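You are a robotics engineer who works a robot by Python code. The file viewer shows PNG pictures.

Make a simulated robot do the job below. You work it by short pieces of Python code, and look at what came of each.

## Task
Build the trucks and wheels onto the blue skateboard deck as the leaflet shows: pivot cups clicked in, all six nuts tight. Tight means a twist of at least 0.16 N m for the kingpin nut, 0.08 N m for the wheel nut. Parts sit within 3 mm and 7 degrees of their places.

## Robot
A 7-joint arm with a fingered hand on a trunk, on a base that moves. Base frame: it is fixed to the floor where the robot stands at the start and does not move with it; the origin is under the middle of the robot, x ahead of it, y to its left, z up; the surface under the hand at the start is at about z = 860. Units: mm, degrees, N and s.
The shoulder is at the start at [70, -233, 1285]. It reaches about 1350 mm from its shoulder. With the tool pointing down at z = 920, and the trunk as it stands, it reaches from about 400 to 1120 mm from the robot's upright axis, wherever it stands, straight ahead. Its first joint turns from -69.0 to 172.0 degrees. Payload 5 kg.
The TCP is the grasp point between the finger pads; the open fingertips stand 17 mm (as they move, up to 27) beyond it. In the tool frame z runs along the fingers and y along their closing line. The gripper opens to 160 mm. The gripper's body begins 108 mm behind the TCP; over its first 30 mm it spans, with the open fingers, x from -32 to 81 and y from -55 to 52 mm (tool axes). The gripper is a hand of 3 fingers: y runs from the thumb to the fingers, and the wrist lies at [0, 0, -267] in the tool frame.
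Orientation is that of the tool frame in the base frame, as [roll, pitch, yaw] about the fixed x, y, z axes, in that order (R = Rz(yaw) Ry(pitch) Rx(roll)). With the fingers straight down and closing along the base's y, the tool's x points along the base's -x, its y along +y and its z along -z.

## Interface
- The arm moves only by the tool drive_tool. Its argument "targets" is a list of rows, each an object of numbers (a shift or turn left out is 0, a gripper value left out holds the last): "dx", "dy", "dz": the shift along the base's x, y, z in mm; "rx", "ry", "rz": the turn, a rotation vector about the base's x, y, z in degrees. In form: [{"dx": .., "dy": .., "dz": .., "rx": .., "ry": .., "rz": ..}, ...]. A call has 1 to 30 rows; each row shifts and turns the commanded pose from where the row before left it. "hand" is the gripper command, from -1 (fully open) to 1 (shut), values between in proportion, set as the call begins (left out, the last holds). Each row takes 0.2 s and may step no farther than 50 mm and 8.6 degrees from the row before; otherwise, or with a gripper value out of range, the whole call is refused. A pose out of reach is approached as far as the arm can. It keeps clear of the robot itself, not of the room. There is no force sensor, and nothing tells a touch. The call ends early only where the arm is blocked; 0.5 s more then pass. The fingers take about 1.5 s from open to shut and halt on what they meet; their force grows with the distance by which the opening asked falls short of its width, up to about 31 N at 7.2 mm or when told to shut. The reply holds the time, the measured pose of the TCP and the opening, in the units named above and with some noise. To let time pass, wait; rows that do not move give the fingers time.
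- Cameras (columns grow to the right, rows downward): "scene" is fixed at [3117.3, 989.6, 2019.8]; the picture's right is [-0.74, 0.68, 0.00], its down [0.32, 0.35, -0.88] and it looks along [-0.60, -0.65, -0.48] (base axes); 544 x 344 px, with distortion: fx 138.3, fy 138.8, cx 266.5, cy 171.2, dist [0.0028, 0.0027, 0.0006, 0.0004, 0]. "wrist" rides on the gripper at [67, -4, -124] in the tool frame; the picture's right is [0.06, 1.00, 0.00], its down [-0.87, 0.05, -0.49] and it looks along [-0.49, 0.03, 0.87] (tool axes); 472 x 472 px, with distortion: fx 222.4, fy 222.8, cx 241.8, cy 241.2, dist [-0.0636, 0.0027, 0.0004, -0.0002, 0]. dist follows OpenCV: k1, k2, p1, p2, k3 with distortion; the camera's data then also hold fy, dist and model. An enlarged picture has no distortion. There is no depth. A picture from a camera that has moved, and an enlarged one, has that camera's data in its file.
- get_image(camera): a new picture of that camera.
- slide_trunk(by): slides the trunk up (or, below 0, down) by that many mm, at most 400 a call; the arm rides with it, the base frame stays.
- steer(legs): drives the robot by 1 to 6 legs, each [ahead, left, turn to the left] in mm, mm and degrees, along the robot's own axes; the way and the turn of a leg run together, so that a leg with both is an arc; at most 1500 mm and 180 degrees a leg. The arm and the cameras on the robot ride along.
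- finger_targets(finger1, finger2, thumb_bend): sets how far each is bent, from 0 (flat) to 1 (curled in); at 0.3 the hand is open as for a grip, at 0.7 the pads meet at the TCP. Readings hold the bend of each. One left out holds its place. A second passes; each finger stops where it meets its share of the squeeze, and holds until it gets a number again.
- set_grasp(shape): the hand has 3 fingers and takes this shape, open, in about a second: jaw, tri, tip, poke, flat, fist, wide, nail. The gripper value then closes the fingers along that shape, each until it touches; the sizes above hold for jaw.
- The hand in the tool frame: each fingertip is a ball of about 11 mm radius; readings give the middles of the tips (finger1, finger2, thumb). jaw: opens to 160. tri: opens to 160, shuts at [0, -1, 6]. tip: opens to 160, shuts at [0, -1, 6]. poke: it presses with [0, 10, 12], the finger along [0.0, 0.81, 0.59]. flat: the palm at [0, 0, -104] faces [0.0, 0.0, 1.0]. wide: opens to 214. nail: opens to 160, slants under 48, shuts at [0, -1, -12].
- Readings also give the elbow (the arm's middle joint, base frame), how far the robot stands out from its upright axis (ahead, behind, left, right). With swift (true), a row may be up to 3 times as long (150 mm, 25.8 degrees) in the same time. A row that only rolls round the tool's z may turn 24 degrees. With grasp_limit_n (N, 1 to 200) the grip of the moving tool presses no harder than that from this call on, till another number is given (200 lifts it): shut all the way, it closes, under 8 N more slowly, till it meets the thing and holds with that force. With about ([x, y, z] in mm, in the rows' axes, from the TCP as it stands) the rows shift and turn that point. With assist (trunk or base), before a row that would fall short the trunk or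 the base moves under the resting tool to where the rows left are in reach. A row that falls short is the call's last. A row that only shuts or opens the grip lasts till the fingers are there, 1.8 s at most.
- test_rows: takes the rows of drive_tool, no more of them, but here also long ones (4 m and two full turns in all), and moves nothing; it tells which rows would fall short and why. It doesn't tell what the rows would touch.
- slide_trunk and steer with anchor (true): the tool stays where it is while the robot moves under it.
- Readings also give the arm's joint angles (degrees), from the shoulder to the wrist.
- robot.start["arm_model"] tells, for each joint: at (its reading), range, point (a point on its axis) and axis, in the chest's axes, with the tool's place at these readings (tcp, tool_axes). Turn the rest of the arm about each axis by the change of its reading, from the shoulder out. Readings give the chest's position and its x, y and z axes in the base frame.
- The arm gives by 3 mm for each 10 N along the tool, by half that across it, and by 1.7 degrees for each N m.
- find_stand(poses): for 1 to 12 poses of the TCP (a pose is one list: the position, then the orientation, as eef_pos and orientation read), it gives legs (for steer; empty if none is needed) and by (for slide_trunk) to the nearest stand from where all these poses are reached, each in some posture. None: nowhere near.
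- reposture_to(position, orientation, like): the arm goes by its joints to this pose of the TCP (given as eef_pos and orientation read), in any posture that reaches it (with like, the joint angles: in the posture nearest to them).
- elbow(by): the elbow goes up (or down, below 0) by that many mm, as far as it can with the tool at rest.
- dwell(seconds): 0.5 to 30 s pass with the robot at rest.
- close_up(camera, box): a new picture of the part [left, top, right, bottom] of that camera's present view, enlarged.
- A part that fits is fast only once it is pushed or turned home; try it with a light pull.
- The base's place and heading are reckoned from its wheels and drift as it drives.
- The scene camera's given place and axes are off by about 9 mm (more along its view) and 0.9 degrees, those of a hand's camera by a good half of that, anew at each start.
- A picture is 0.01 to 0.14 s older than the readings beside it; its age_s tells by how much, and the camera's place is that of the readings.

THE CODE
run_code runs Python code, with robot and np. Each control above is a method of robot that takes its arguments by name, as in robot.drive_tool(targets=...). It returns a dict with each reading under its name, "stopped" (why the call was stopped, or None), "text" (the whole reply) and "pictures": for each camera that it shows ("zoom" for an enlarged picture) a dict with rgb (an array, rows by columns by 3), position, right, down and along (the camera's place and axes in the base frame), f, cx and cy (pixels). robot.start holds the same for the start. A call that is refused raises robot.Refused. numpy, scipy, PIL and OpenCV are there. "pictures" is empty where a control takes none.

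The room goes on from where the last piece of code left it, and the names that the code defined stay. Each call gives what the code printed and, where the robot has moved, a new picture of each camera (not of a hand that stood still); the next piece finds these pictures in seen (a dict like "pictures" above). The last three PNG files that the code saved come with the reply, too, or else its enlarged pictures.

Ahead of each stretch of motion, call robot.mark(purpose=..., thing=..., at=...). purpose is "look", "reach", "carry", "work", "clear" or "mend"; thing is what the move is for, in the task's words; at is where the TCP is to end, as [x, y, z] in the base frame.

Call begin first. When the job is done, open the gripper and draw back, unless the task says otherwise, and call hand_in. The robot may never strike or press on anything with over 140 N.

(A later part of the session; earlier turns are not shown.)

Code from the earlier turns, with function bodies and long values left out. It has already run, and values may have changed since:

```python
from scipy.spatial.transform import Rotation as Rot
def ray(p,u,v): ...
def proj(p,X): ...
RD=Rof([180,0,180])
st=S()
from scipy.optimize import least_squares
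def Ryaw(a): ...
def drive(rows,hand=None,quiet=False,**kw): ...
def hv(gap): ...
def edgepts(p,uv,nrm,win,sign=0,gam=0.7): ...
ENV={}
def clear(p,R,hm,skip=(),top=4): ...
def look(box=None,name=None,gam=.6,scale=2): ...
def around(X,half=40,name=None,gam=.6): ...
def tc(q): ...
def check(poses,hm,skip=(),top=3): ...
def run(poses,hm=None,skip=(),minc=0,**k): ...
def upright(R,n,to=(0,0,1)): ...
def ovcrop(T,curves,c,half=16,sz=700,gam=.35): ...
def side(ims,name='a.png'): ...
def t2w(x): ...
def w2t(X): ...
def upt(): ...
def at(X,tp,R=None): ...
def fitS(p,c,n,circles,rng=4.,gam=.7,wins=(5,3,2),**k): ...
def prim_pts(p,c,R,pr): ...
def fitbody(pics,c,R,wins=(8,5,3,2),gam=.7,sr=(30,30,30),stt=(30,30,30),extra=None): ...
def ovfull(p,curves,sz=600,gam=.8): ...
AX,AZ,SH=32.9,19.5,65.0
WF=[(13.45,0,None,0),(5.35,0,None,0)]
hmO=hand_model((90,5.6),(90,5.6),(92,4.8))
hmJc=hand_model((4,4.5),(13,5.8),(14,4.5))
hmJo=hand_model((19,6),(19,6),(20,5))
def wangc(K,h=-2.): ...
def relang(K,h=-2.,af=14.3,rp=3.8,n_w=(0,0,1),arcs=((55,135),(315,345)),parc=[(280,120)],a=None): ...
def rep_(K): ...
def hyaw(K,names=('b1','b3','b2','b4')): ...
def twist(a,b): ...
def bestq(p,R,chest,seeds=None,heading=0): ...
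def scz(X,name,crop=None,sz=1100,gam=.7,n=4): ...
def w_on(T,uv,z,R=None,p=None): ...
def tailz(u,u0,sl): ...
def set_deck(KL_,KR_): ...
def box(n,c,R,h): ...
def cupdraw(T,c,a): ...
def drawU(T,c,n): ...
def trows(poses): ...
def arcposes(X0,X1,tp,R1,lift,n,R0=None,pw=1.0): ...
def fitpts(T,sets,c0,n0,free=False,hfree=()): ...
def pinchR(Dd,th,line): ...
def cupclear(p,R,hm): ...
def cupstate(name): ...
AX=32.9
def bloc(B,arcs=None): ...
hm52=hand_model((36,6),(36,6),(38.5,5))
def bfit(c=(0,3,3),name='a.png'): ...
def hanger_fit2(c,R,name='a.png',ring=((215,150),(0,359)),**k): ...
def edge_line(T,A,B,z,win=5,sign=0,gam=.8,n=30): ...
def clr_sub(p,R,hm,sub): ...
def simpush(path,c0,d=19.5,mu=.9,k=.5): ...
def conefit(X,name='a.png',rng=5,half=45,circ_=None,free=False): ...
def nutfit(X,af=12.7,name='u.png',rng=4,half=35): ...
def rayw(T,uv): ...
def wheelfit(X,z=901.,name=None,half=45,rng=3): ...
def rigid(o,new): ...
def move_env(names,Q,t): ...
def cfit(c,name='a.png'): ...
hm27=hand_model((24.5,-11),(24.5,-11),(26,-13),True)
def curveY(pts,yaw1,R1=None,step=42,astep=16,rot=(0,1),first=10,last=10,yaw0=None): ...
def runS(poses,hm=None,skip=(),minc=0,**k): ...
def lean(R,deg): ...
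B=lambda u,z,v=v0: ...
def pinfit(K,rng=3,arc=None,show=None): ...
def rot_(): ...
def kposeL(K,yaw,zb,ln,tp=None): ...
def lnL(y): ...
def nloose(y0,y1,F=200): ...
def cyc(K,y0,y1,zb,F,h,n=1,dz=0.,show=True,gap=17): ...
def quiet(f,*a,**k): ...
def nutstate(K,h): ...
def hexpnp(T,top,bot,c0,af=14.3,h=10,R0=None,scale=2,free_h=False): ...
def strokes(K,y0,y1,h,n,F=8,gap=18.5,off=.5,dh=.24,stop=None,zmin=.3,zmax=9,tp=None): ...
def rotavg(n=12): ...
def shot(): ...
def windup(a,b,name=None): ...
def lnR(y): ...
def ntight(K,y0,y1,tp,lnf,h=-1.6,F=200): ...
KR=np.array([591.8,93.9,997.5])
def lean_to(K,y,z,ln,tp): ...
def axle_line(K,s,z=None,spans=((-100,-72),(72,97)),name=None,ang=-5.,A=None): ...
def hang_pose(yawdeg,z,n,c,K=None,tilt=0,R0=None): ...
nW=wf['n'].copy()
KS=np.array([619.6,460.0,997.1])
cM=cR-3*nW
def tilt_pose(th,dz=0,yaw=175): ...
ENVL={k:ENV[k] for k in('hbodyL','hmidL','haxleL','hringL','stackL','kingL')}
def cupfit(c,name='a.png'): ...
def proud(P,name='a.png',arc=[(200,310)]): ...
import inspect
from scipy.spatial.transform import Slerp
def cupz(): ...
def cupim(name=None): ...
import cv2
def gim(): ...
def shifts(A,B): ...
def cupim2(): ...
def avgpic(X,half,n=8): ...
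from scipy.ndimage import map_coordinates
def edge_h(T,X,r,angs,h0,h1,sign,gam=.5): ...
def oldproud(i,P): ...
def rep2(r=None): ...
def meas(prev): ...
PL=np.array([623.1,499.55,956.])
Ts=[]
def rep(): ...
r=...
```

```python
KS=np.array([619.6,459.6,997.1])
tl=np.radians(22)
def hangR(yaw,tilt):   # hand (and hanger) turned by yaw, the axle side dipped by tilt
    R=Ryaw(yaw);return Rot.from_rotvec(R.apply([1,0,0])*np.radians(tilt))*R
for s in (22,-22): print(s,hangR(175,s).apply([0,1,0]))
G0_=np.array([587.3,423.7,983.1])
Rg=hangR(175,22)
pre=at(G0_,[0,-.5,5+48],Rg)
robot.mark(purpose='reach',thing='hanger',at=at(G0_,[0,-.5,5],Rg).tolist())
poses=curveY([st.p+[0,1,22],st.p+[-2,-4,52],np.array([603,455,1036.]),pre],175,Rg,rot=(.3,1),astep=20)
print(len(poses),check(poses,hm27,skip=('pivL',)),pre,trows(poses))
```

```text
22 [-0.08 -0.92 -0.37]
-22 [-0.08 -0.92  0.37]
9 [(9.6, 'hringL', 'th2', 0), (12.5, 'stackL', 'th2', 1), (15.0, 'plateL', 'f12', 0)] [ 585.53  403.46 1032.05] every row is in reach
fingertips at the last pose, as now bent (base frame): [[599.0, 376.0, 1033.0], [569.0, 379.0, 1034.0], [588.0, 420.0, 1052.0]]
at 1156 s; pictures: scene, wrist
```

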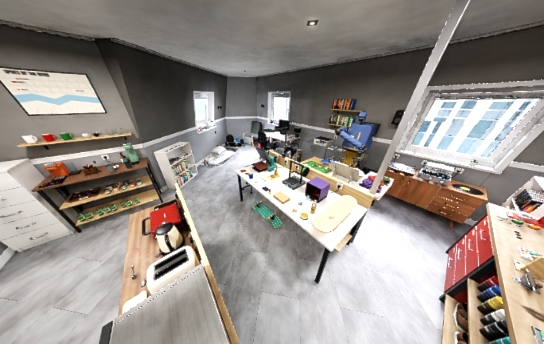

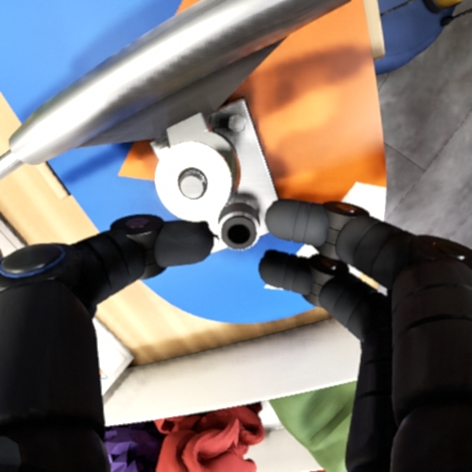

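```python
r=run(poses,hm27,skip=('pivL',),minc=3)
print(clear(st.p,st.R,hmO))
r=robot.set_grasp(shape='jaw');st.last=r;print(r['clock'],r['fingertips'])
# hanger frame: x from the ring to the axle, z up
Rh_w=Rot.from_matrix(np.c_[Rg.apply([0,1,0]),Rg.apply([1,0,0]),Rg.apply([0,0,-1])])
print(np.linalg.det(Rh_w.as_matrix()))
c_w=np.r_[KS[:2],967.3+12.5*np.tan(tl)+3/np.cos(tl)]+3*Rh_w.apply([0,0,1])
q=look();T=tc(q)
cT=w2t(c_w);RT=st.R.inv()*Rh_w
cv=[prim_pts(T,cT,RT,pr)[0] for pr in [('c',(0,0,0),(0,0,1),16.5,0,359,0),('y',(AX,-68,AZ),(AX,-108,AZ),4.0,(1,-1),0),('y',(AX,68,AZ),(AX,108,AZ),4.0,(1,-1),0),('y',(AX,-30,AZ),(AX,30,AZ),8.8,(1,-1),0)]]
ovfull(T,cv).save('a.png')
```

```text
clear [(9.6, 'hringL', 'th2', 0), (12.5, 'stackL', 'th2', 1), (15.0, 'plateL', 'f12', 0)] 9
t 1161.1 cmd [ 585.53  403.46 1032.05] meas-cmd [-0.14 -0.74  0.43] rot [-0.04 -0.09 -0.21] gap 23.2 q [112, 14, -124, 121, -34, -2, -72] 
[(45.6, 'deck', 'f12'), (62.1, 'stackL', 'th2'), (63.0, 'kingL', 'th2'), (73.5, 'hringL', 'th2')]
1162.0 [[15.4, 85.7, 8.4], [-14.2, 83.9, 8.2], [-1.0, -89.2, 4.4]]
1.0000000000000007
at 1162 s; pictures: scene, wrist, a.png
```

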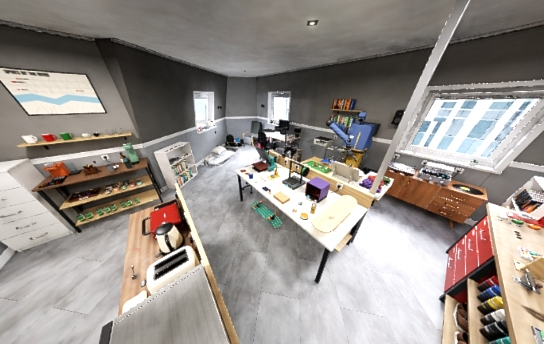

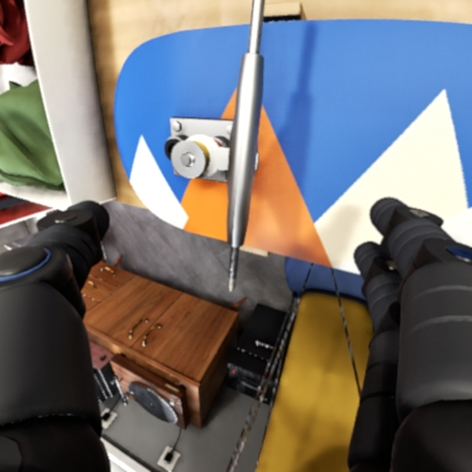

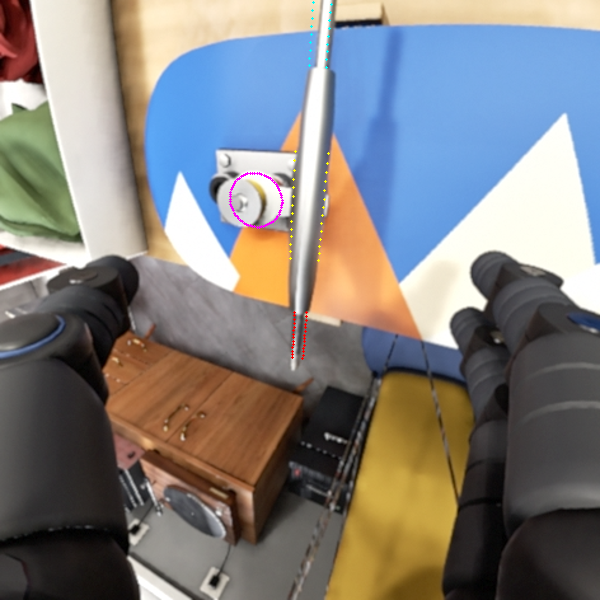

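```python
def hfit(c,R,prsets,name='a.png',**k):
    pics=[]
    for X,half,prs in prsets: pics.append((tc(around(t2w(c+R.apply(X)),half)),prs))
    g=fitbody(pics,c,R,**k);side([ovfull(p,cv) for (p,_),cv in zip(pics,g['curves'])],name)
    Rw=st.R*g['R'];print('ring in tool',g['c'],'world',t2w(g['c']),'rpy',Rw.as_euler('xyz',degrees=True),'axle mid',t2w(g['c']+g['R'].apply([AX,0,AZ])),round(g['res'],2),g['rs']);return g
PS=[((10,0,0),42,[('c',(0,0,0),(0,0,1),16.5,270,325,0),('c',(0,0,0),(0,0,1),16.5,45,85,0)]),
    ((AX,-85,AZ),40,[('y',(AX,-68,AZ),(AX,-98,AZ),4.0,(1,-1),0)]),
    ((AX,75,AZ),45,[('y',(AX,68,AZ),(AX,90,AZ),4.0,(1,-1),0)])]
g=hfit(cT,RT,PS,wins=(30,16,8,4,2),stt=(3,3,3),sr=(3,4,5))
```

```text
ring in tool [ 30.22 -33.91  71.  ] world [620.69 458.64 978.92] rpy [ -3.76  23.76 -94.84] axle mid [618.76 420.72 983.47] 0.34 [-0.03, -0.01, 0.62, -0.32]
at 1162 s; pictures: a.png
```

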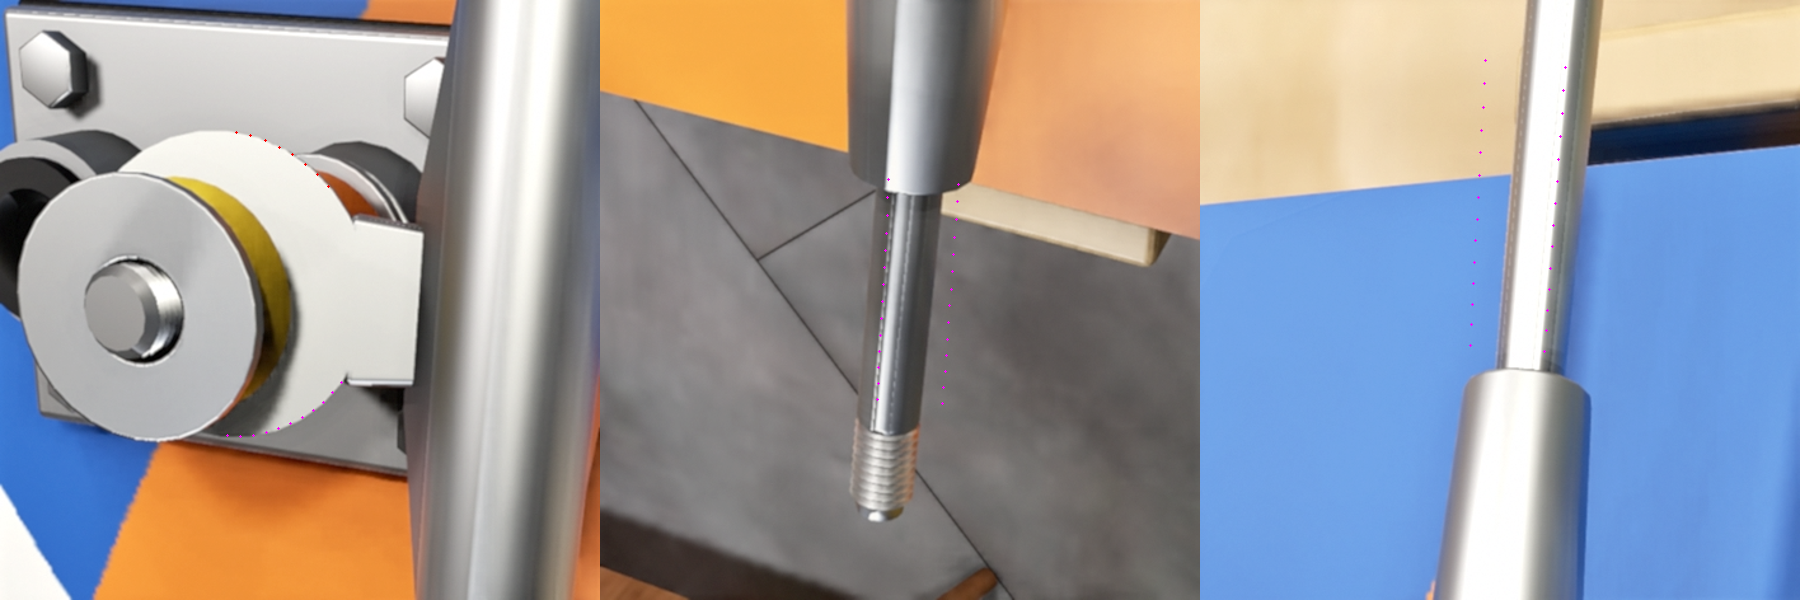

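```python
pics=[(tc(around(t2w(cT+RT.apply(X)),half)),prs) for X,half,prs in PS]
k=472/600
def axd(T,c,R,uv):
    o,d=ray(T,*uv);a=c+R.apply([AX,0,AZ]);t=R.apply([0,1,0]);n=np.cross(d,t);n/=np.linalg.norm(n);return (a-o)@n
E2=[((273,200),(341,200)),((259,420),(323,420))];E3=[((327,20),(401,20)),((297,360),(372,360))]
gr=g
def f(v):
    c=gr['c']+v[:3];R=Rot.from_rotvec(np.radians(v[3:]))*gr['R'];out=[]
    for T_,E in ((pics[1][0],E2),(pics[2][0],E3)):
        for a,b in E:
            da,db=axd(T_,c,R,np.array(a)*k),axd(T_,c,R,np.array(b)*k);out+=[(da+db)/2*3,(abs(da-db)-8)*1]
    return np.r_[out,v[:3]*[1,1,.7],v[3:]*.03]
s=least_squares(f,np.zeros(6));c1=gr['c']+s.x[:3];R1=Rot.from_rotvec(np.radians(s.x[3:]))*gr['R'];print(s.x,s.fun[:8])
PS2=[pics[0],(pics[1][0],pics[1][1]+[('c',(AX,-65,AZ),(0,1,0),7.0,-150,-30,0)]),(pics[2][0],pics[2][1]+[('c',(AX,65,AZ),(0,1,0),7.0,-150,-30,0)])]
g=fitbody(PS2,c1,R1,wins=(4,3,2),stt=(3,3,3),sr=(3,4,5));side([ovfull(p,cv) for (p,_),cv in zip(PS2,g['curves'])],'a.png')
Rw=st.R*g['R'];print('ring in tool',g['c'],'world',t2w(g['c']),'rpy',Rw.as_euler('xyz',degrees=True),'axle mid',t2w(g['c']+g['R'].apply([AX,0,AZ])),round(g['res'],2),g['rs'])
```

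```text
[-0.   -0.05  0.05  2.41 -1.83  2.02] [ 0.96 -0.25 -0.73 -0.26  0.32 -0.54 -0.53  0.21]
ring in tool [ 30.39 -33.89  70.32] world [620.84 458.36 979.55] rpy [-13.13  25.86 -97.62] axle mid [620.21 420.22 982.29] 0.29 [-0.27, 0.07, -0.07, -0.02, -0.07, -0.06]
at 1162 s; pictures: a.png
```

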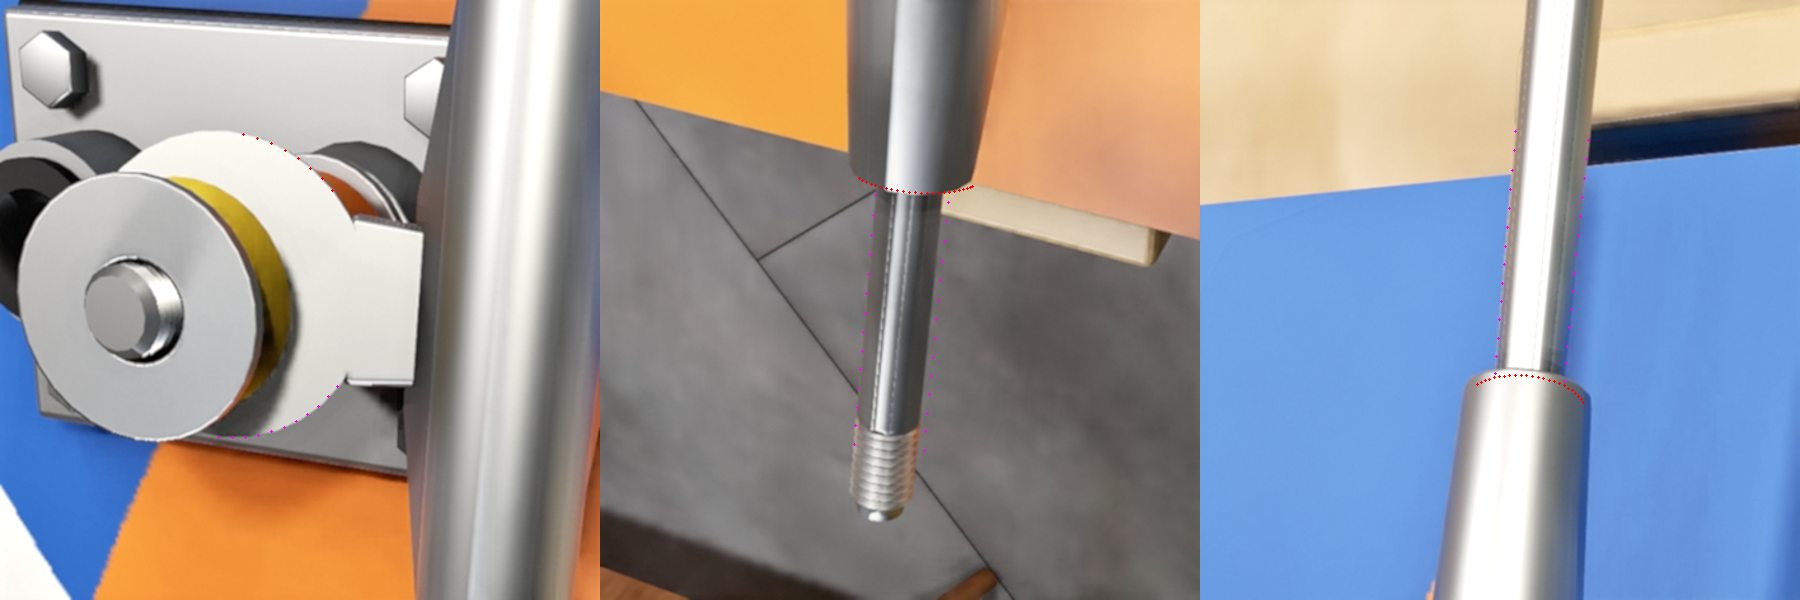

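```python
def apex(T,c,R,y,r):
    a=c+R.apply([AX,y,AZ]);t=R.apply([0,1,0]);v=T['position']-a;v-=t*(v@t);return proj(T,a+r*v/np.linalg.norm(v))
ringE=[(235,131),(280,143),(318,174),(350,214),(345,380),(310,413),(265,434)]
def f(v):
    c=gr['c']+v[:3];R=Rot.from_rotvec(np.radians(v[3:]))*gr['R'];out=[]
    for T_,E in ((pics[1][0],E2),(pics[2][0],E3)):
        for a,b in E:
            da,db=axd(T_,c,R,np.array(a)*k),axd(T_,c,R,np.array(b)*k);out+=[(da+db)/2*3,(abs(da-db)-7.9)*3]
    out+=[(apex(pics[1][0],c,R,-65,7.1)[1]/k-193)/4,(apex(pics[1][0],c,R,-99.5,4)[1]/k-433)/4,(apex(pics[2][0],c,R,65,7.1)[1]/k-369)/4]
    n=R.apply([0,0,1])
    for e in ringE:
        o,d=ray(pics[0][0],*(np.array(e)*k));X=o+d*((c-o)@n)/(d@n);out.append((np.linalg.norm(X-c)-16.5)*3)
    return np.r_[out,v[:3]*.1,v[3:]*.02]
s=least_squares(f,np.zeros(6));c1=gr['c']+s.x[:3];R1=Rot.from_rotvec(np.radians(s.x[3:]))*gr['R'];print(s.x,s.fun[:18])
Rw=st.R*R1;print('ring world',t2w(c1),'rpy',Rw.as_euler('xyz',degrees=True),'axle mid',t2w(c1+R1.apply([AX,0,AZ])),'dir',Rw.apply([0,1,0]))
q=around(KS,30);T=tc(q);pf=fitS(T,w2t(KS),upt(),[(3.6,0,None,0)],free=False,rng=3,sz=.02);print('pin',t2w(pf['c']));side([ovcrop(T,pf['curves'],pf['c'],16,600,.7)],'a.png')
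```

```text
[ 0.26  0.33 -1.12  1.06  0.47  1.82] [ 1.03 -0.34 -0.65 -0.2   0.23 -2.07 -0.57  0.26 -0.1   0.34  0.47 -0.26  0.49 -0.5  -0.02  0.27 -0.15  0.38]
ring world [620.89 457.9  979.84] rpy [ -4.05  24.82 -96.83] axle mid [617.74 419.98 983.68] dir [ 0.99 -0.09 -0.06]
pin [619.94 461.06 997.1 ]
at 1162 s; pictures: a.png
```

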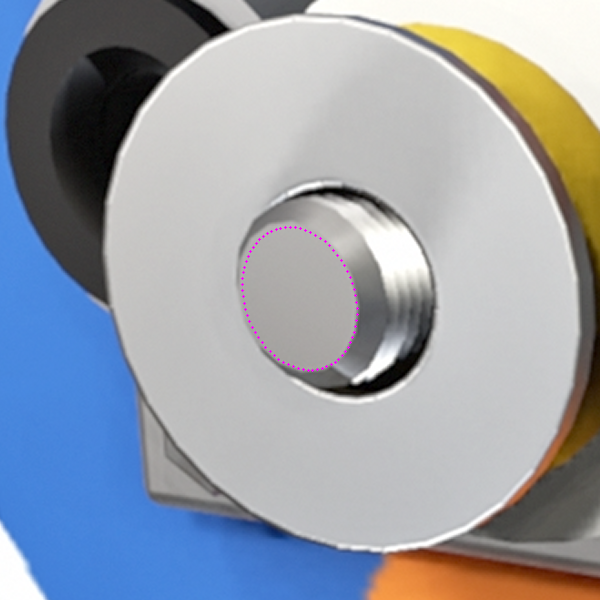

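```python
Rg=Rot.from_rotvec(Ryaw(174.5).apply([0,1,0])*0)*hangR(174.5,24)
ad=np.array([0.99,-0.09,-0.045]);ad/=np.linalg.norm(ad)
Rg=upright(Rg,[1,0,0],ad)
G0_=np.array([617.7,420.0,983.7])-29*ad
pg=at(G0_,[0,-.5,5],Rg);up_=-Rg.apply([0,0,1])
for n in ('hbodyL','hmidL','haxleL'):
    o=ENV[n];L_=np.linalg.norm(o[2]-o[1])/2;A=np.array([617.7,420.0,983.7]);ENV[n]=('cap',A-L_*ad,A+L_*ad,o[3])
print(pg,clear(pg,Rg,hmJo),clear(pg,Rg,hmJc))
nm,H=hmJo;print(H[26],H[80])
robot.mark(purpose='reach',thing='hanger',at=pg.tolist())
sl=Slerp([0,1],Rot.concatenate([st.R,Rg]))
p1=pg+22*up_
poses=[(st.p+(p1-st.p)*u,sl(u)) for u in (.1,.25,.42,.6,.76,.88,.96,1)]
r=run(poses,hmO,minc=3,hand=hv(32),grasp_limit_n=200);print(r['fingertips'])
```

```text
[588.82 420.12 989.37] [(-0.5, 'hbodyL', 'th2'), (0.5, 'hmidL', 'th2'), (4.5, 'haxleL', 'th2'), (9.2, 'stackL', 'th2')] [(-15.5, 'hbodyL', 'f12'), (-14.5, 'hmidL', 'f12'), (-10.5, 'haxleL', 'f12'), (11.9, 'stackL', 'th2')]
[15. 19.  6. 11.] [  0. -20.   5.  11.]
clear [(19.6, 'deck', 'f12', 7), (45.4, 'stackL', 'th2', 7), (47.9, 'kingL', 'th2', 7)] 8
t 1164.4 cmd [ 588.91  411.13 1009.45] meas-cmd [-0.23 -1.12  0.38] rot [-0.21 -0.1   0.06] gap 36.5 q [109, 14, -124, 119, -33, -1, -74] 
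[[14.1, 27.2, 5.9], [-14.8, 27.3, 5.4], [-0.5, -31.5, 5.1]]
at 1164 s; pictures: scene, wrist
```

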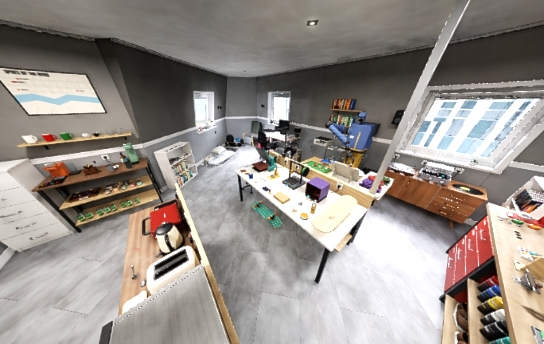

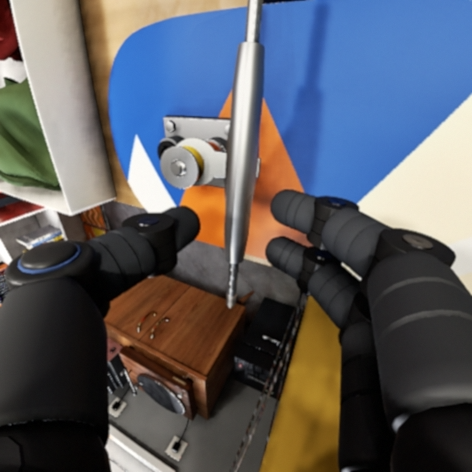

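```python
r=run([(st.p+(pg-st.p)*u,Rg) for u in (.35,.7,.92,1)],hm52,minc=-2);print(r['fingertips'])
cW=np.array([620.9,457.9,979.8]);RW=Rw
def hshow(c,R,name='a.png',sets=PS):
    pics=[(tc(around(t2w(c+R.apply(X)),half)),prs) for X,half,prs in sets]
    side([ovfull(p,[prim_pts(p,c,R,pr)[0] for pr in prs]) for p,prs in pics],name);return pics
PS3=[((10,0,0),55,[('c',(0,0,0),(0,0,1),16.5,0,359,0)]),((AX,-88,AZ),40,[('y',(AX,-68,AZ),(AX,-98,AZ),4.0,(1,-1),0),('c',(AX,-65,AZ),(0,1,0),7.1,0,359,0)]),((AX,62,AZ),50,[('y',(AX,68,AZ),(AX,80,AZ),4.0,(1,-1),0),('c',(AX,65,AZ),(0,1,0),7.1,0,359,0)])]
pics=hshow(w2t(cW),st.R.inv()*RW,sets=PS3)
```

```text
clear [(4.0, 'stackL', 'th2', 3), (11.1, 'hringL', 'th2', 3), (11.5, 'kingL', 'th2', 3)] 4
t 1165.5 cmd [588.82 420.12 989.37] meas-cmd [ 0.6  -0.47  0.94] rot [-0.32 -0.04  0.1 ] gap 31.7 q [107, 13, -124, 118, -32, -2, -75] 
[[15.6, 25.6, 6.1], [-15.5, 26.2, 5.3], [0.0, -28.9, 5.6]]
at 1166 s; pictures: scene, wrist, a.png
```

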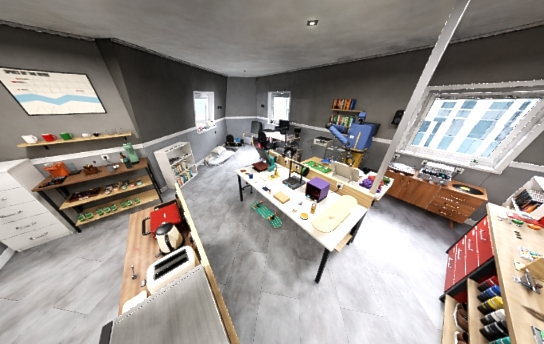

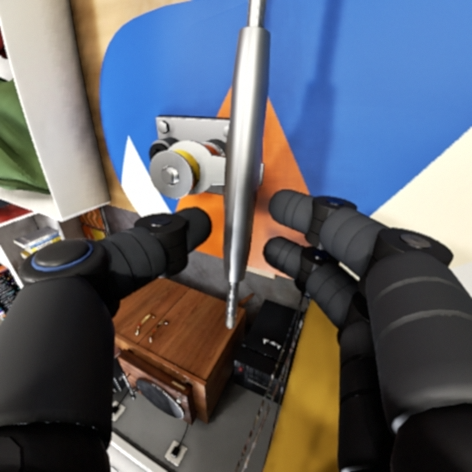

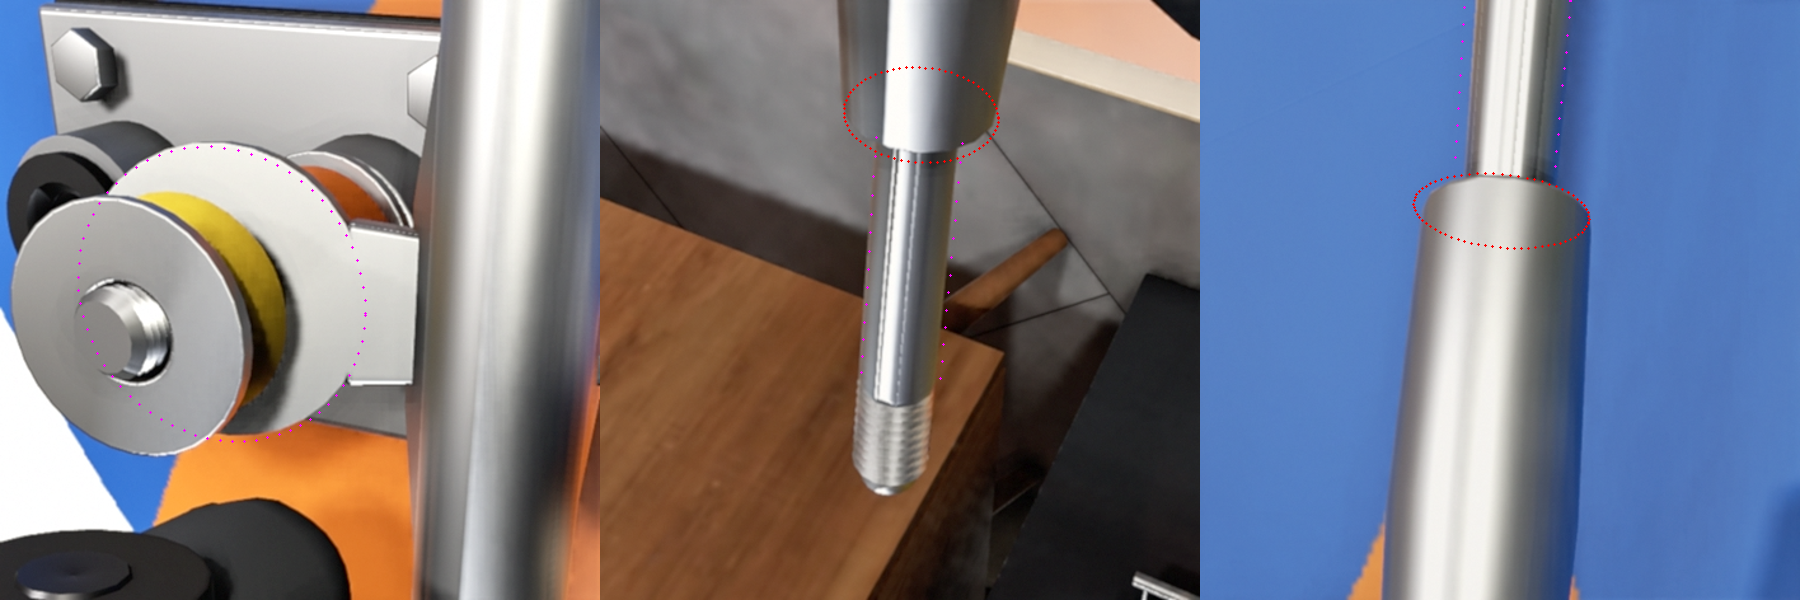

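```python
r=run([(pg-1.8*up_,Rg)])
r=drive([{}],hand=1,grasp_limit_n=200,quiet=True);print(r['clock'],r['finger_gap'],r['fingertips'],np.array(r['eef_pos'])-st.p)
pics=hshow(w2t(cW),st.R.inv()*RW,sets=PS3)
```

```text
t 1166.0 cmd [588.81 420.86 987.73] meas-cmd [ 1.4  -1.16  0.67] rot [-0.21  0.04  0.07] gap 31.7 q [108, 13, -125, 118, -32, -2, -74] 
1167.5 14.8 [[13.8, 15.9, 6.0], [-14.5, 16.1, 5.4], [0.7, -18.9, 4.0]] [ 0.39 -1.46 -0.43]
at 1168 s; pictures: scene, wrist, a.png
```

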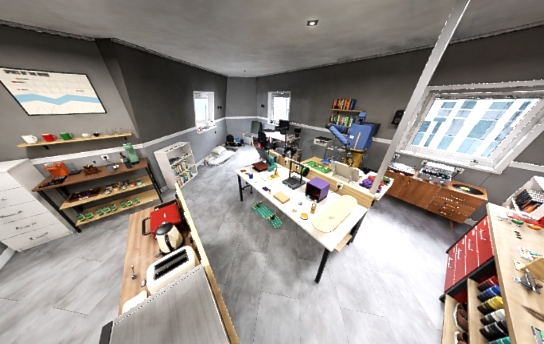

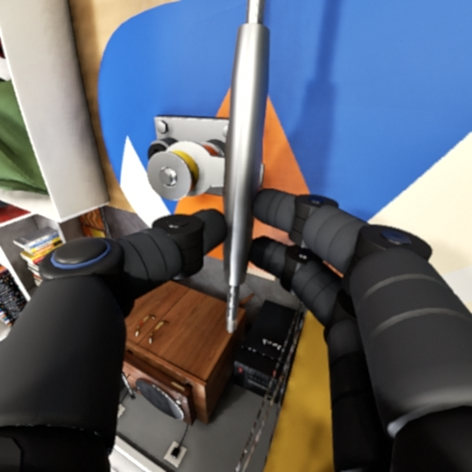

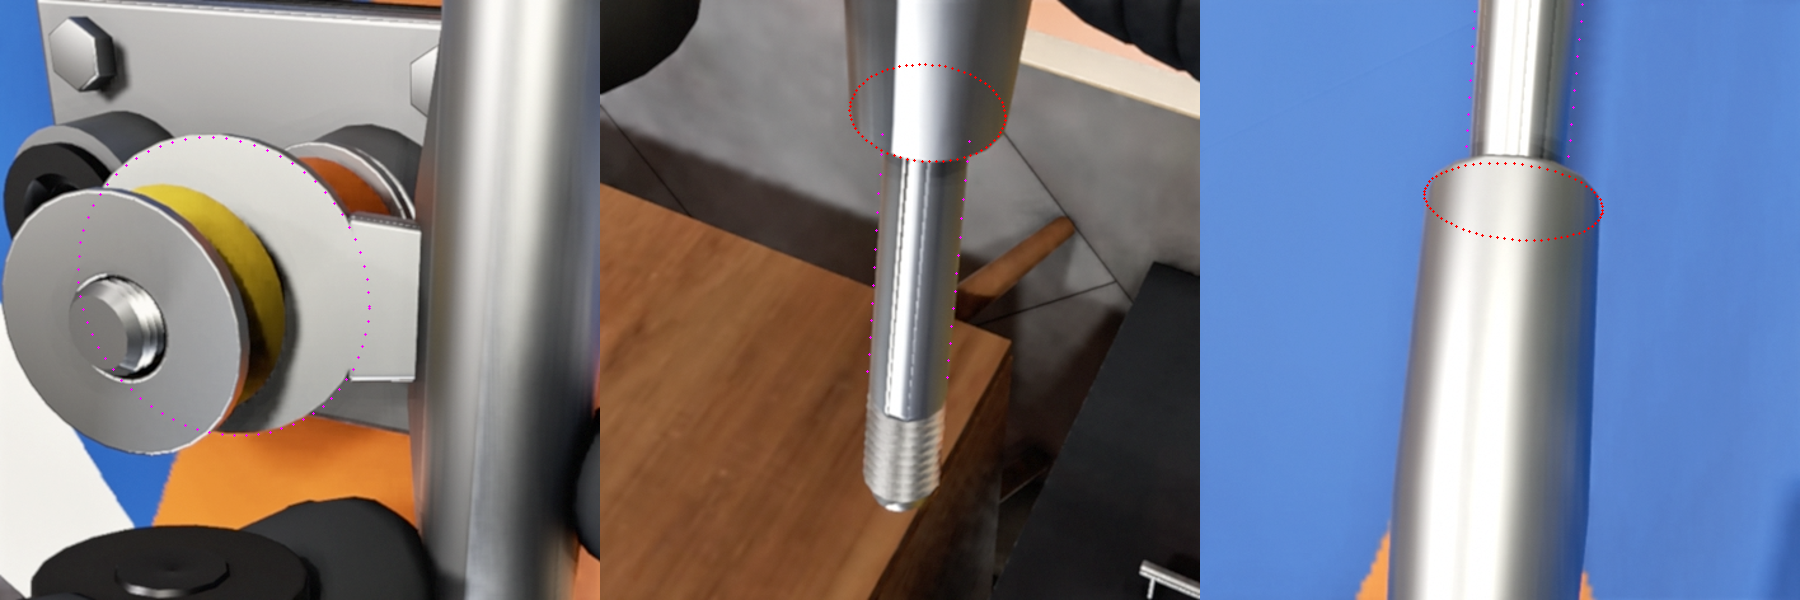

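```python
PS4=[((10,0,0),55,[('c',(0,0,0),(0,0,1),16.5,272,325,0),('c',(0,0,0),(0,0,1),16.5,35,125,0)]),
     ((AX,-88,AZ),40,[('y',(AX,-68,AZ),(AX,-98,AZ),4.0,(1,-1),0),('c',(AX,-65,AZ),(0,1,0),7.1,-130,-50,0)]),
     ((AX,62,AZ),50,[('y',(AX,68,AZ),(AX,80,AZ),4.0,(1,),0),('c',(AX,65,AZ),(0,1,0),7.1,-130,-50,0)])]
g=hfit(w2t(cW),st.R.inv()*RW,PS4,wins=(8,5,3,2),stt=(2,2,2),sr=(2,2,2))
print('in tool: axle mid',g['c']+g['R'].apply([AX,0,AZ]),'dir',g['R'].apply([0,1,0]),'normal',g['R'].apply([0,0,1]))
```

```text
ring in tool [ 29.3  -33.78  22.22] world [621.28 457.97 979.86] rpy [ -4.77  24.84 -96.7 ] axle mid [618.46 420.02 983.67] 0.31 [-0.37, 0.02, -0.42, 0.09, -0.01, -0.18]
in tool: axle mid [29.75 -0.58  3.23] dir [1.   0.   0.03] normal [ 0.03  0.02 -1.  ]
at 1168 s; pictures: a.png
```

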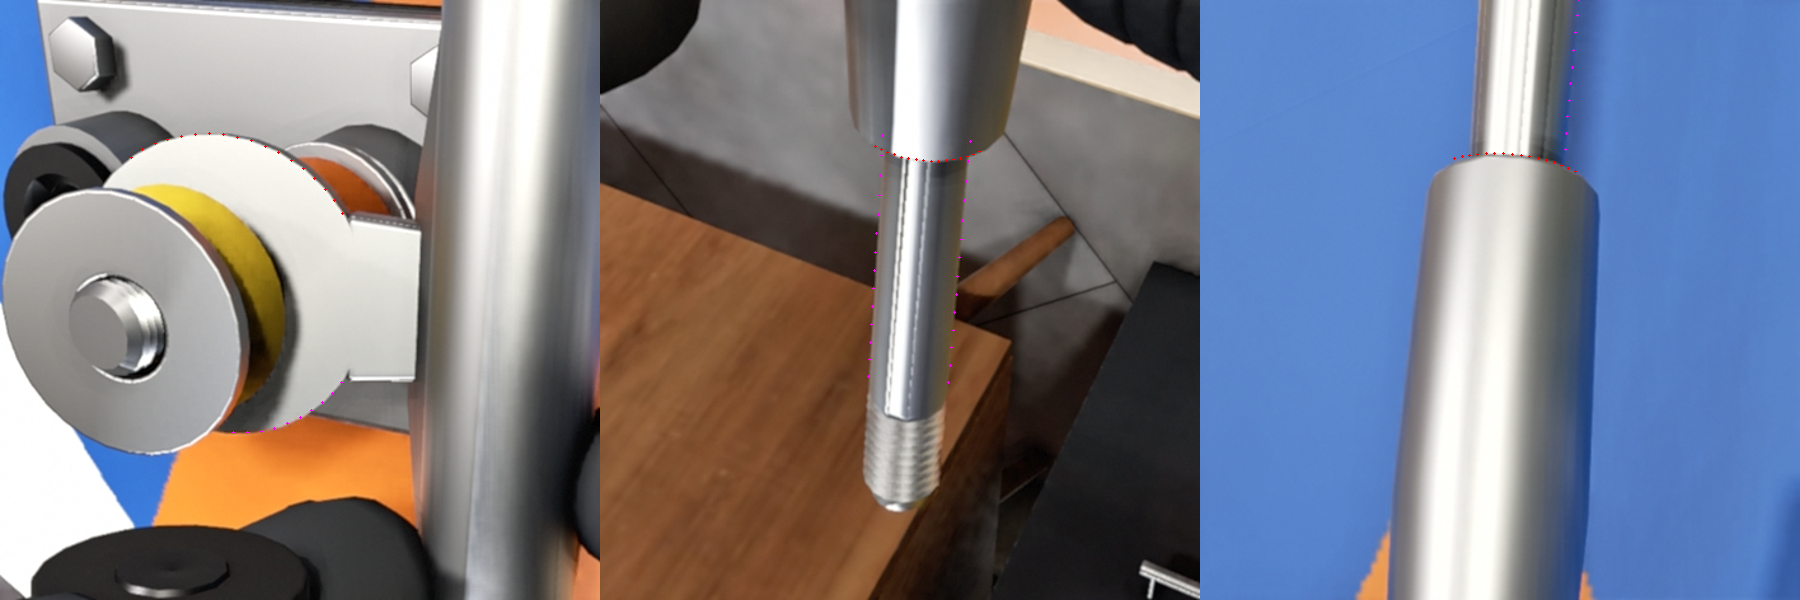

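```python
nW=g['R'].apply([0,0,1]);cM=g['c']-3*nW
M0=t2w(cM);K1=np.array([620.0,460.0])
def hpose(yaw,ztop,xy,tilt=0):
    R_=upright(Ryaw(yaw),nW)
    if tilt: R_=Rot.from_rotvec(R_.apply([1,0,0])*np.radians(tilt))*R_
    return (at(np.r_[xy,ztop-3],cM,R_),R_)
Re=hpose(175,982,K1)[1];sl=Slerp([0,1],Rot.concatenate([st.R,Re]))
poses=[]
for u,dy in ((.12,0),(.35,0),(.62,2),(.85,6),(1,13),(1,21),(1,29)):
    R_=Rot.from_euler('z',-dy,degrees=True)*sl(u);M=M0+(np.r_[K1,979]-M0)*min(1,u*1.2);poses.append((at(M,cM,R_),R_))
robot.mark(purpose='carry',thing='hanger',at=hpose(-5,973.1,K1)[0].tolist())
SK=('hbodyL','hmidL','haxleL','hringL','stackL')
r=run(poses,hmJo,skip=SK,minc=1);print(r['fingertips'],np.array(r['eef_pos'])-st.p)
g=hfit(g['c'],g['R'],PS4,wins=(8,5,3,2),stt=(2,2,2),sr=(2,2,2))
print('in tool: axle mid',g['c']+g['R'].apply([AX,0,AZ]),'dir',g['R'].apply([0,1,0]),'normal',g['R'].apply([0,0,1]))
def pinxy(name='b.png',K=None):
    K=KS if K is None else K
    q=around(K,36);T=tc(q);pf=fitS(T,w2t(K),upt(),[(3.6,0,None,0)],free=False,rng=3,sz=.02)
    wf=fitS(T,w2t(np.r_[t2w(pf['c'])[:2],t2w(g['c'])[2]+12.3]),upt(),WF,free=True,rng=2.5)
    print('pin',t2w(pf['c']),'washer',t2w(wf['c']),st.R.apply(wf['n']),round(wf['res'],2));side([ovcrop(T,pf['curves']+wf['curves'],pf['c'],20,700,.8)],name);return t2w(pf['c'])
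pinxy()
```

```text
clear [(15.5, 'kingL', 'th2', 4), (27.4, 'deck', 'f12', 0), (34.3, 'bossL', 'th2', 0)] 7
t 1169.3 cmd [ 576.44  449.05 1003.81] meas-cmd [ 0.91 -0.76  0.3 ] rot [ 0.07  0.03 -0.06] gap 14.8 q [112, -6, -120, 108, -55, 11, -35] 
[[13.8, 15.9, 6.0], [-14.5, 16.1, 5.4], [0.2, -17.1, 4.4]] [ 1.36 -1.75 -1.51]
ring in tool [ 28.78 -33.26  22.91] world [619.29 459.84 981.3 ] rpy [   0.5   -1.4 -124.2] axle mid [ 600.93  433.13 1001.59] 0.29 [-1.5, 0.05, -0.22, 0.23, -0.04, -0.09]
in tool: axle mid [29.12 -0.54  3.12] dir [1.   0.   0.02] normal [ 0.02 -0.01 -1.  ]
pin [620.37 460.42 997.1 ] washer [620.77 460.34 991.72] [ 0.03 -0.06  1.  ] 0.33
at 1169 s; pictures: scene, wrist, a.png, b.png
```

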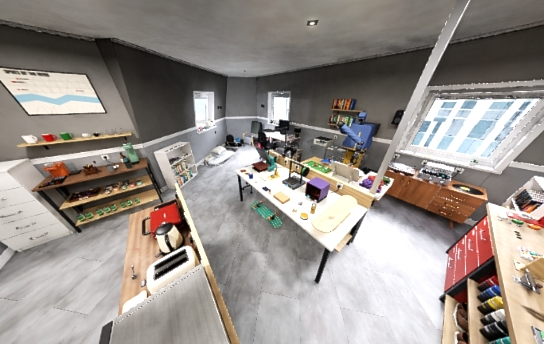

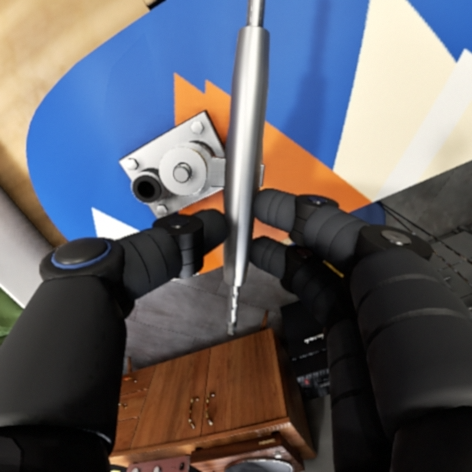

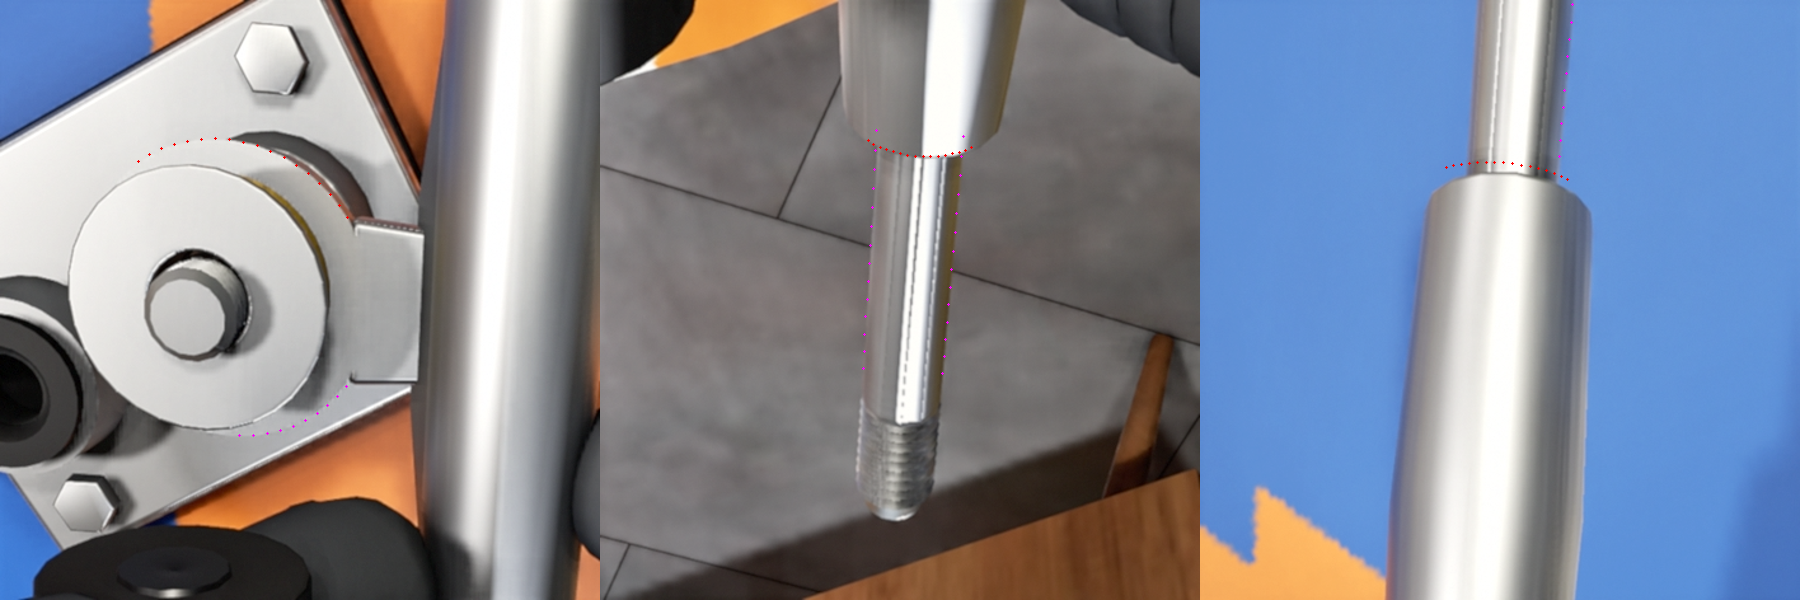

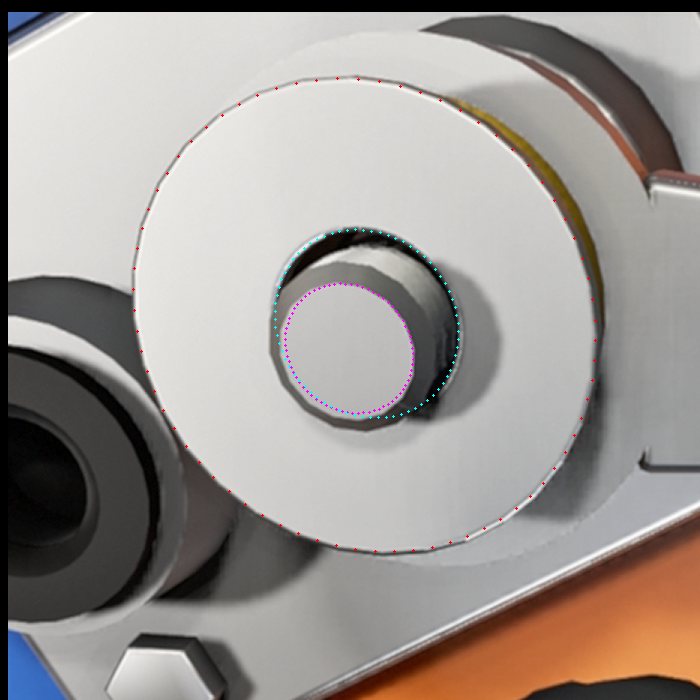

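```python
def shoulder_y(T,c,R,y,span=25):
    # picture row of the shoulder's outline beside the axle, from the vertical gradient
    out=[]
    for dx in (-5.2,5.2):
        P=c+R.apply([AX+dx,y,AZ+np.sqrt(7.1**2-dx**2)]);uv=proj(T,P);G=cv2.GaussianBlur(T['rgb'].astype(float),(0,0),1.2)
        v=np.arange(-span,span+1);col=np.array([map_coordinates(G[:,:,k],[uv[1]+v,np.full(len(v),uv[0])],order=1) for k in range(3)]).T
        d=np.linalg.norm(np.gradient(col,axis=0),axis=1);out.append((P,uv,v[d.argmax()],d.max()))
    return out
def hfit2(g,name='a.png'):
    c,R=g['c'],g['R'];pics=[(tc(around(t2w(c+R.apply(X)),half)),prs) for X,half,prs in PS4]
    obs=[(pics[i][0],y,dx,uv[1]+dv) for i,y in ((1,-65),(2,65)) for dx,(P,uv,dv,s) in zip((-5.2,5.2),shoulder_y(pics[i][0],c,R,y))]
    Tr=pics[0][0];Er=[]
    for pr in pics[0][1][1:]:
        uv,nr,sg=prim_pts(Tr,c,R,pr);E,ok=edgepts(Tr,uv,nr,5,0,.7);Er.append((pr,E,nr,ok))
    def f(v):
        RR=Rot.from_rotvec(R.apply([1,0,0])*np.radians(v[2]))*R;A=c+R.apply([AX,0,AZ])+R.apply([0,v[0],v[1]]);cc=A-RR.apply([AX,0,AZ])
        o=[proj(T,cc+RR.apply([AX+dx,y,AZ+np.sqrt(7.1**2-dx**2)]))[1]-vv for T,y,dx,vv in obs]
        o+=[np.median(((prim_pts(Tr,cc,RR,pr)[0]-E)*nr).sum(1)[ok])*1.5 for pr,E,nr,ok in Er]
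        f.out=(cc,RR);return np.r_[o,v[0]*.3,v[1]*1.,v[2]*.1]
    s=least_squares(f,np.zeros(3));f(s.x);cc,RR=f.out;print('slide,lift,roll',s.x,s.fun)
    side([ovfull(p,[prim_pts(p,cc,RR,pr)[0] for pr in prs]) for p,prs in pics],name)
    print('ring',cc,t2w(cc),'normal',RR.apply([0,0,1]),'world',(st.R*RR).apply([0,0,1]));return dict(c=cc,R=RR)
g2=hfit2(g)
```

```text
slide,lift,roll [ 0.94 -1.9  -3.49] [ 1.   -0.9  -2.81  2.61 -0.2   0.28 -1.9  -0.35]
ring [ 28.49 -33.24  24.77] [619.08 459.93 979.43] normal [ 0.08 -0.01 -1.  ] world [ 0.06 -0.01  1.  ]
at 1169 s; pictures: a.png
```

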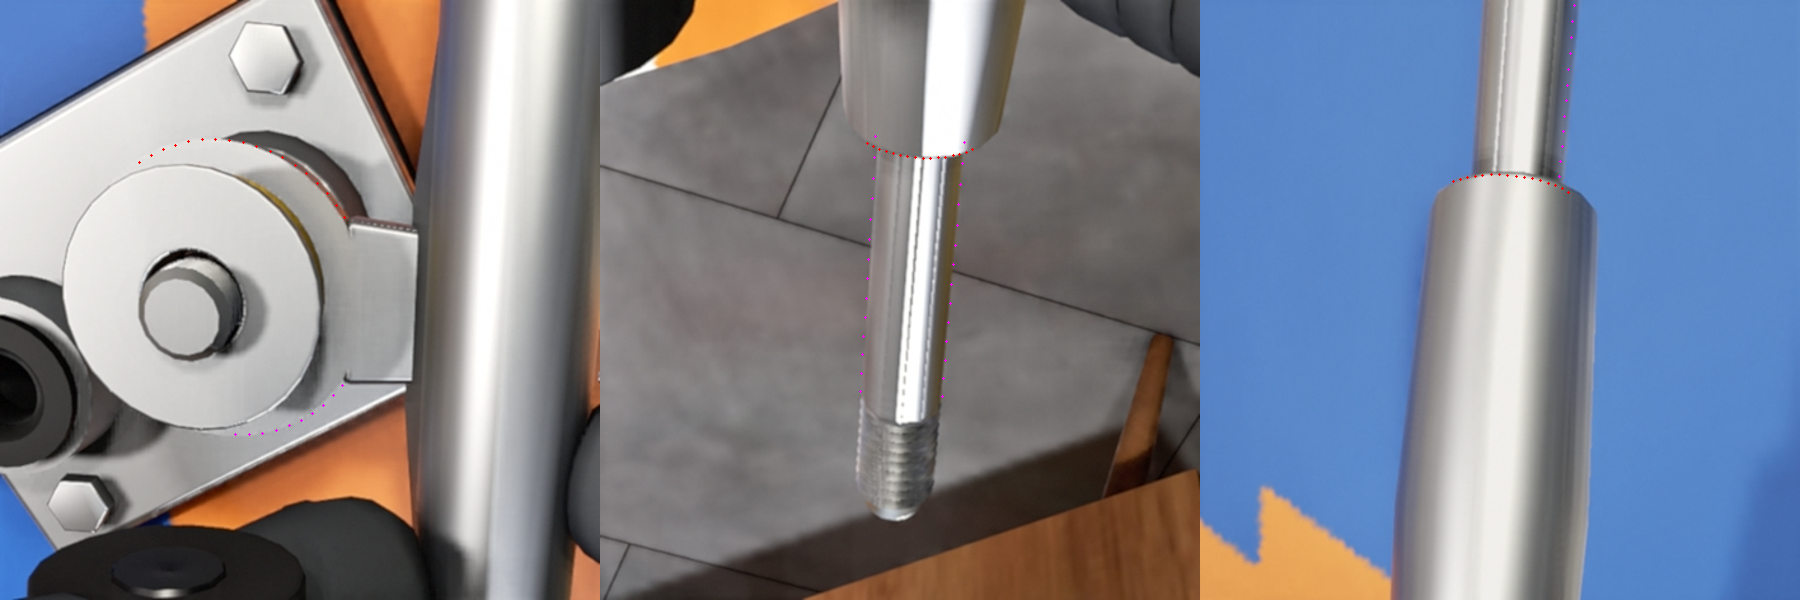

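```python
g=g2;nW=g['R'].apply([0,0,1]);cM=g['c']-3*nW
K1=np.array([620.1,460.0])
poses=[hpose(y,982.5,K1) for y in np.linspace(146,38,14)[1:]]
r=run(poses,hmJo,skip=SK,minc=1);print(r['fingertips'],np.array(r['eef_pos'])-st.p)
g=hfit2(g);K2=pinxy()
```

```text
clear [(15.7, 'kingL', 'th2', 0), (32.7, 'pivL', 'th2', 7), (40.3, 'plateL', 'f22', 10)] 13
t 1172.6 cmd [ 623.5   505.1  1004.52] meas-cmd [ 1.45 -0.96  0.57] rot [ 0.37  0.37 -0.12] gap 14.9 q [102, -7, -111, 92, -70, 15, 61] 
[[13.8, 15.9, 6.0], [-14.5, 16.1, 5.4], [0.2, -17.1, 4.4]] [ 1.4  -1.5   0.08]
slide,lift,roll [ 0.54 -0.63 -1.51] [ 0.51 -0.43 -2.39  2.4   0.04  0.16 -0.63 -0.15]
ring [ 28.47 -33.24  25.4 ] [620.08 459.98 981.87] normal [ 0.11 -0.01 -0.99] world [-0.02 -0.02  1.  ]
pin [620.51 458.95 997.1 ] washer [619.91 458.93 994.29] [-0.04  0.04  1.  ] 0.46
at 1173 s; pictures: scene, wrist, a.png, b.png
```

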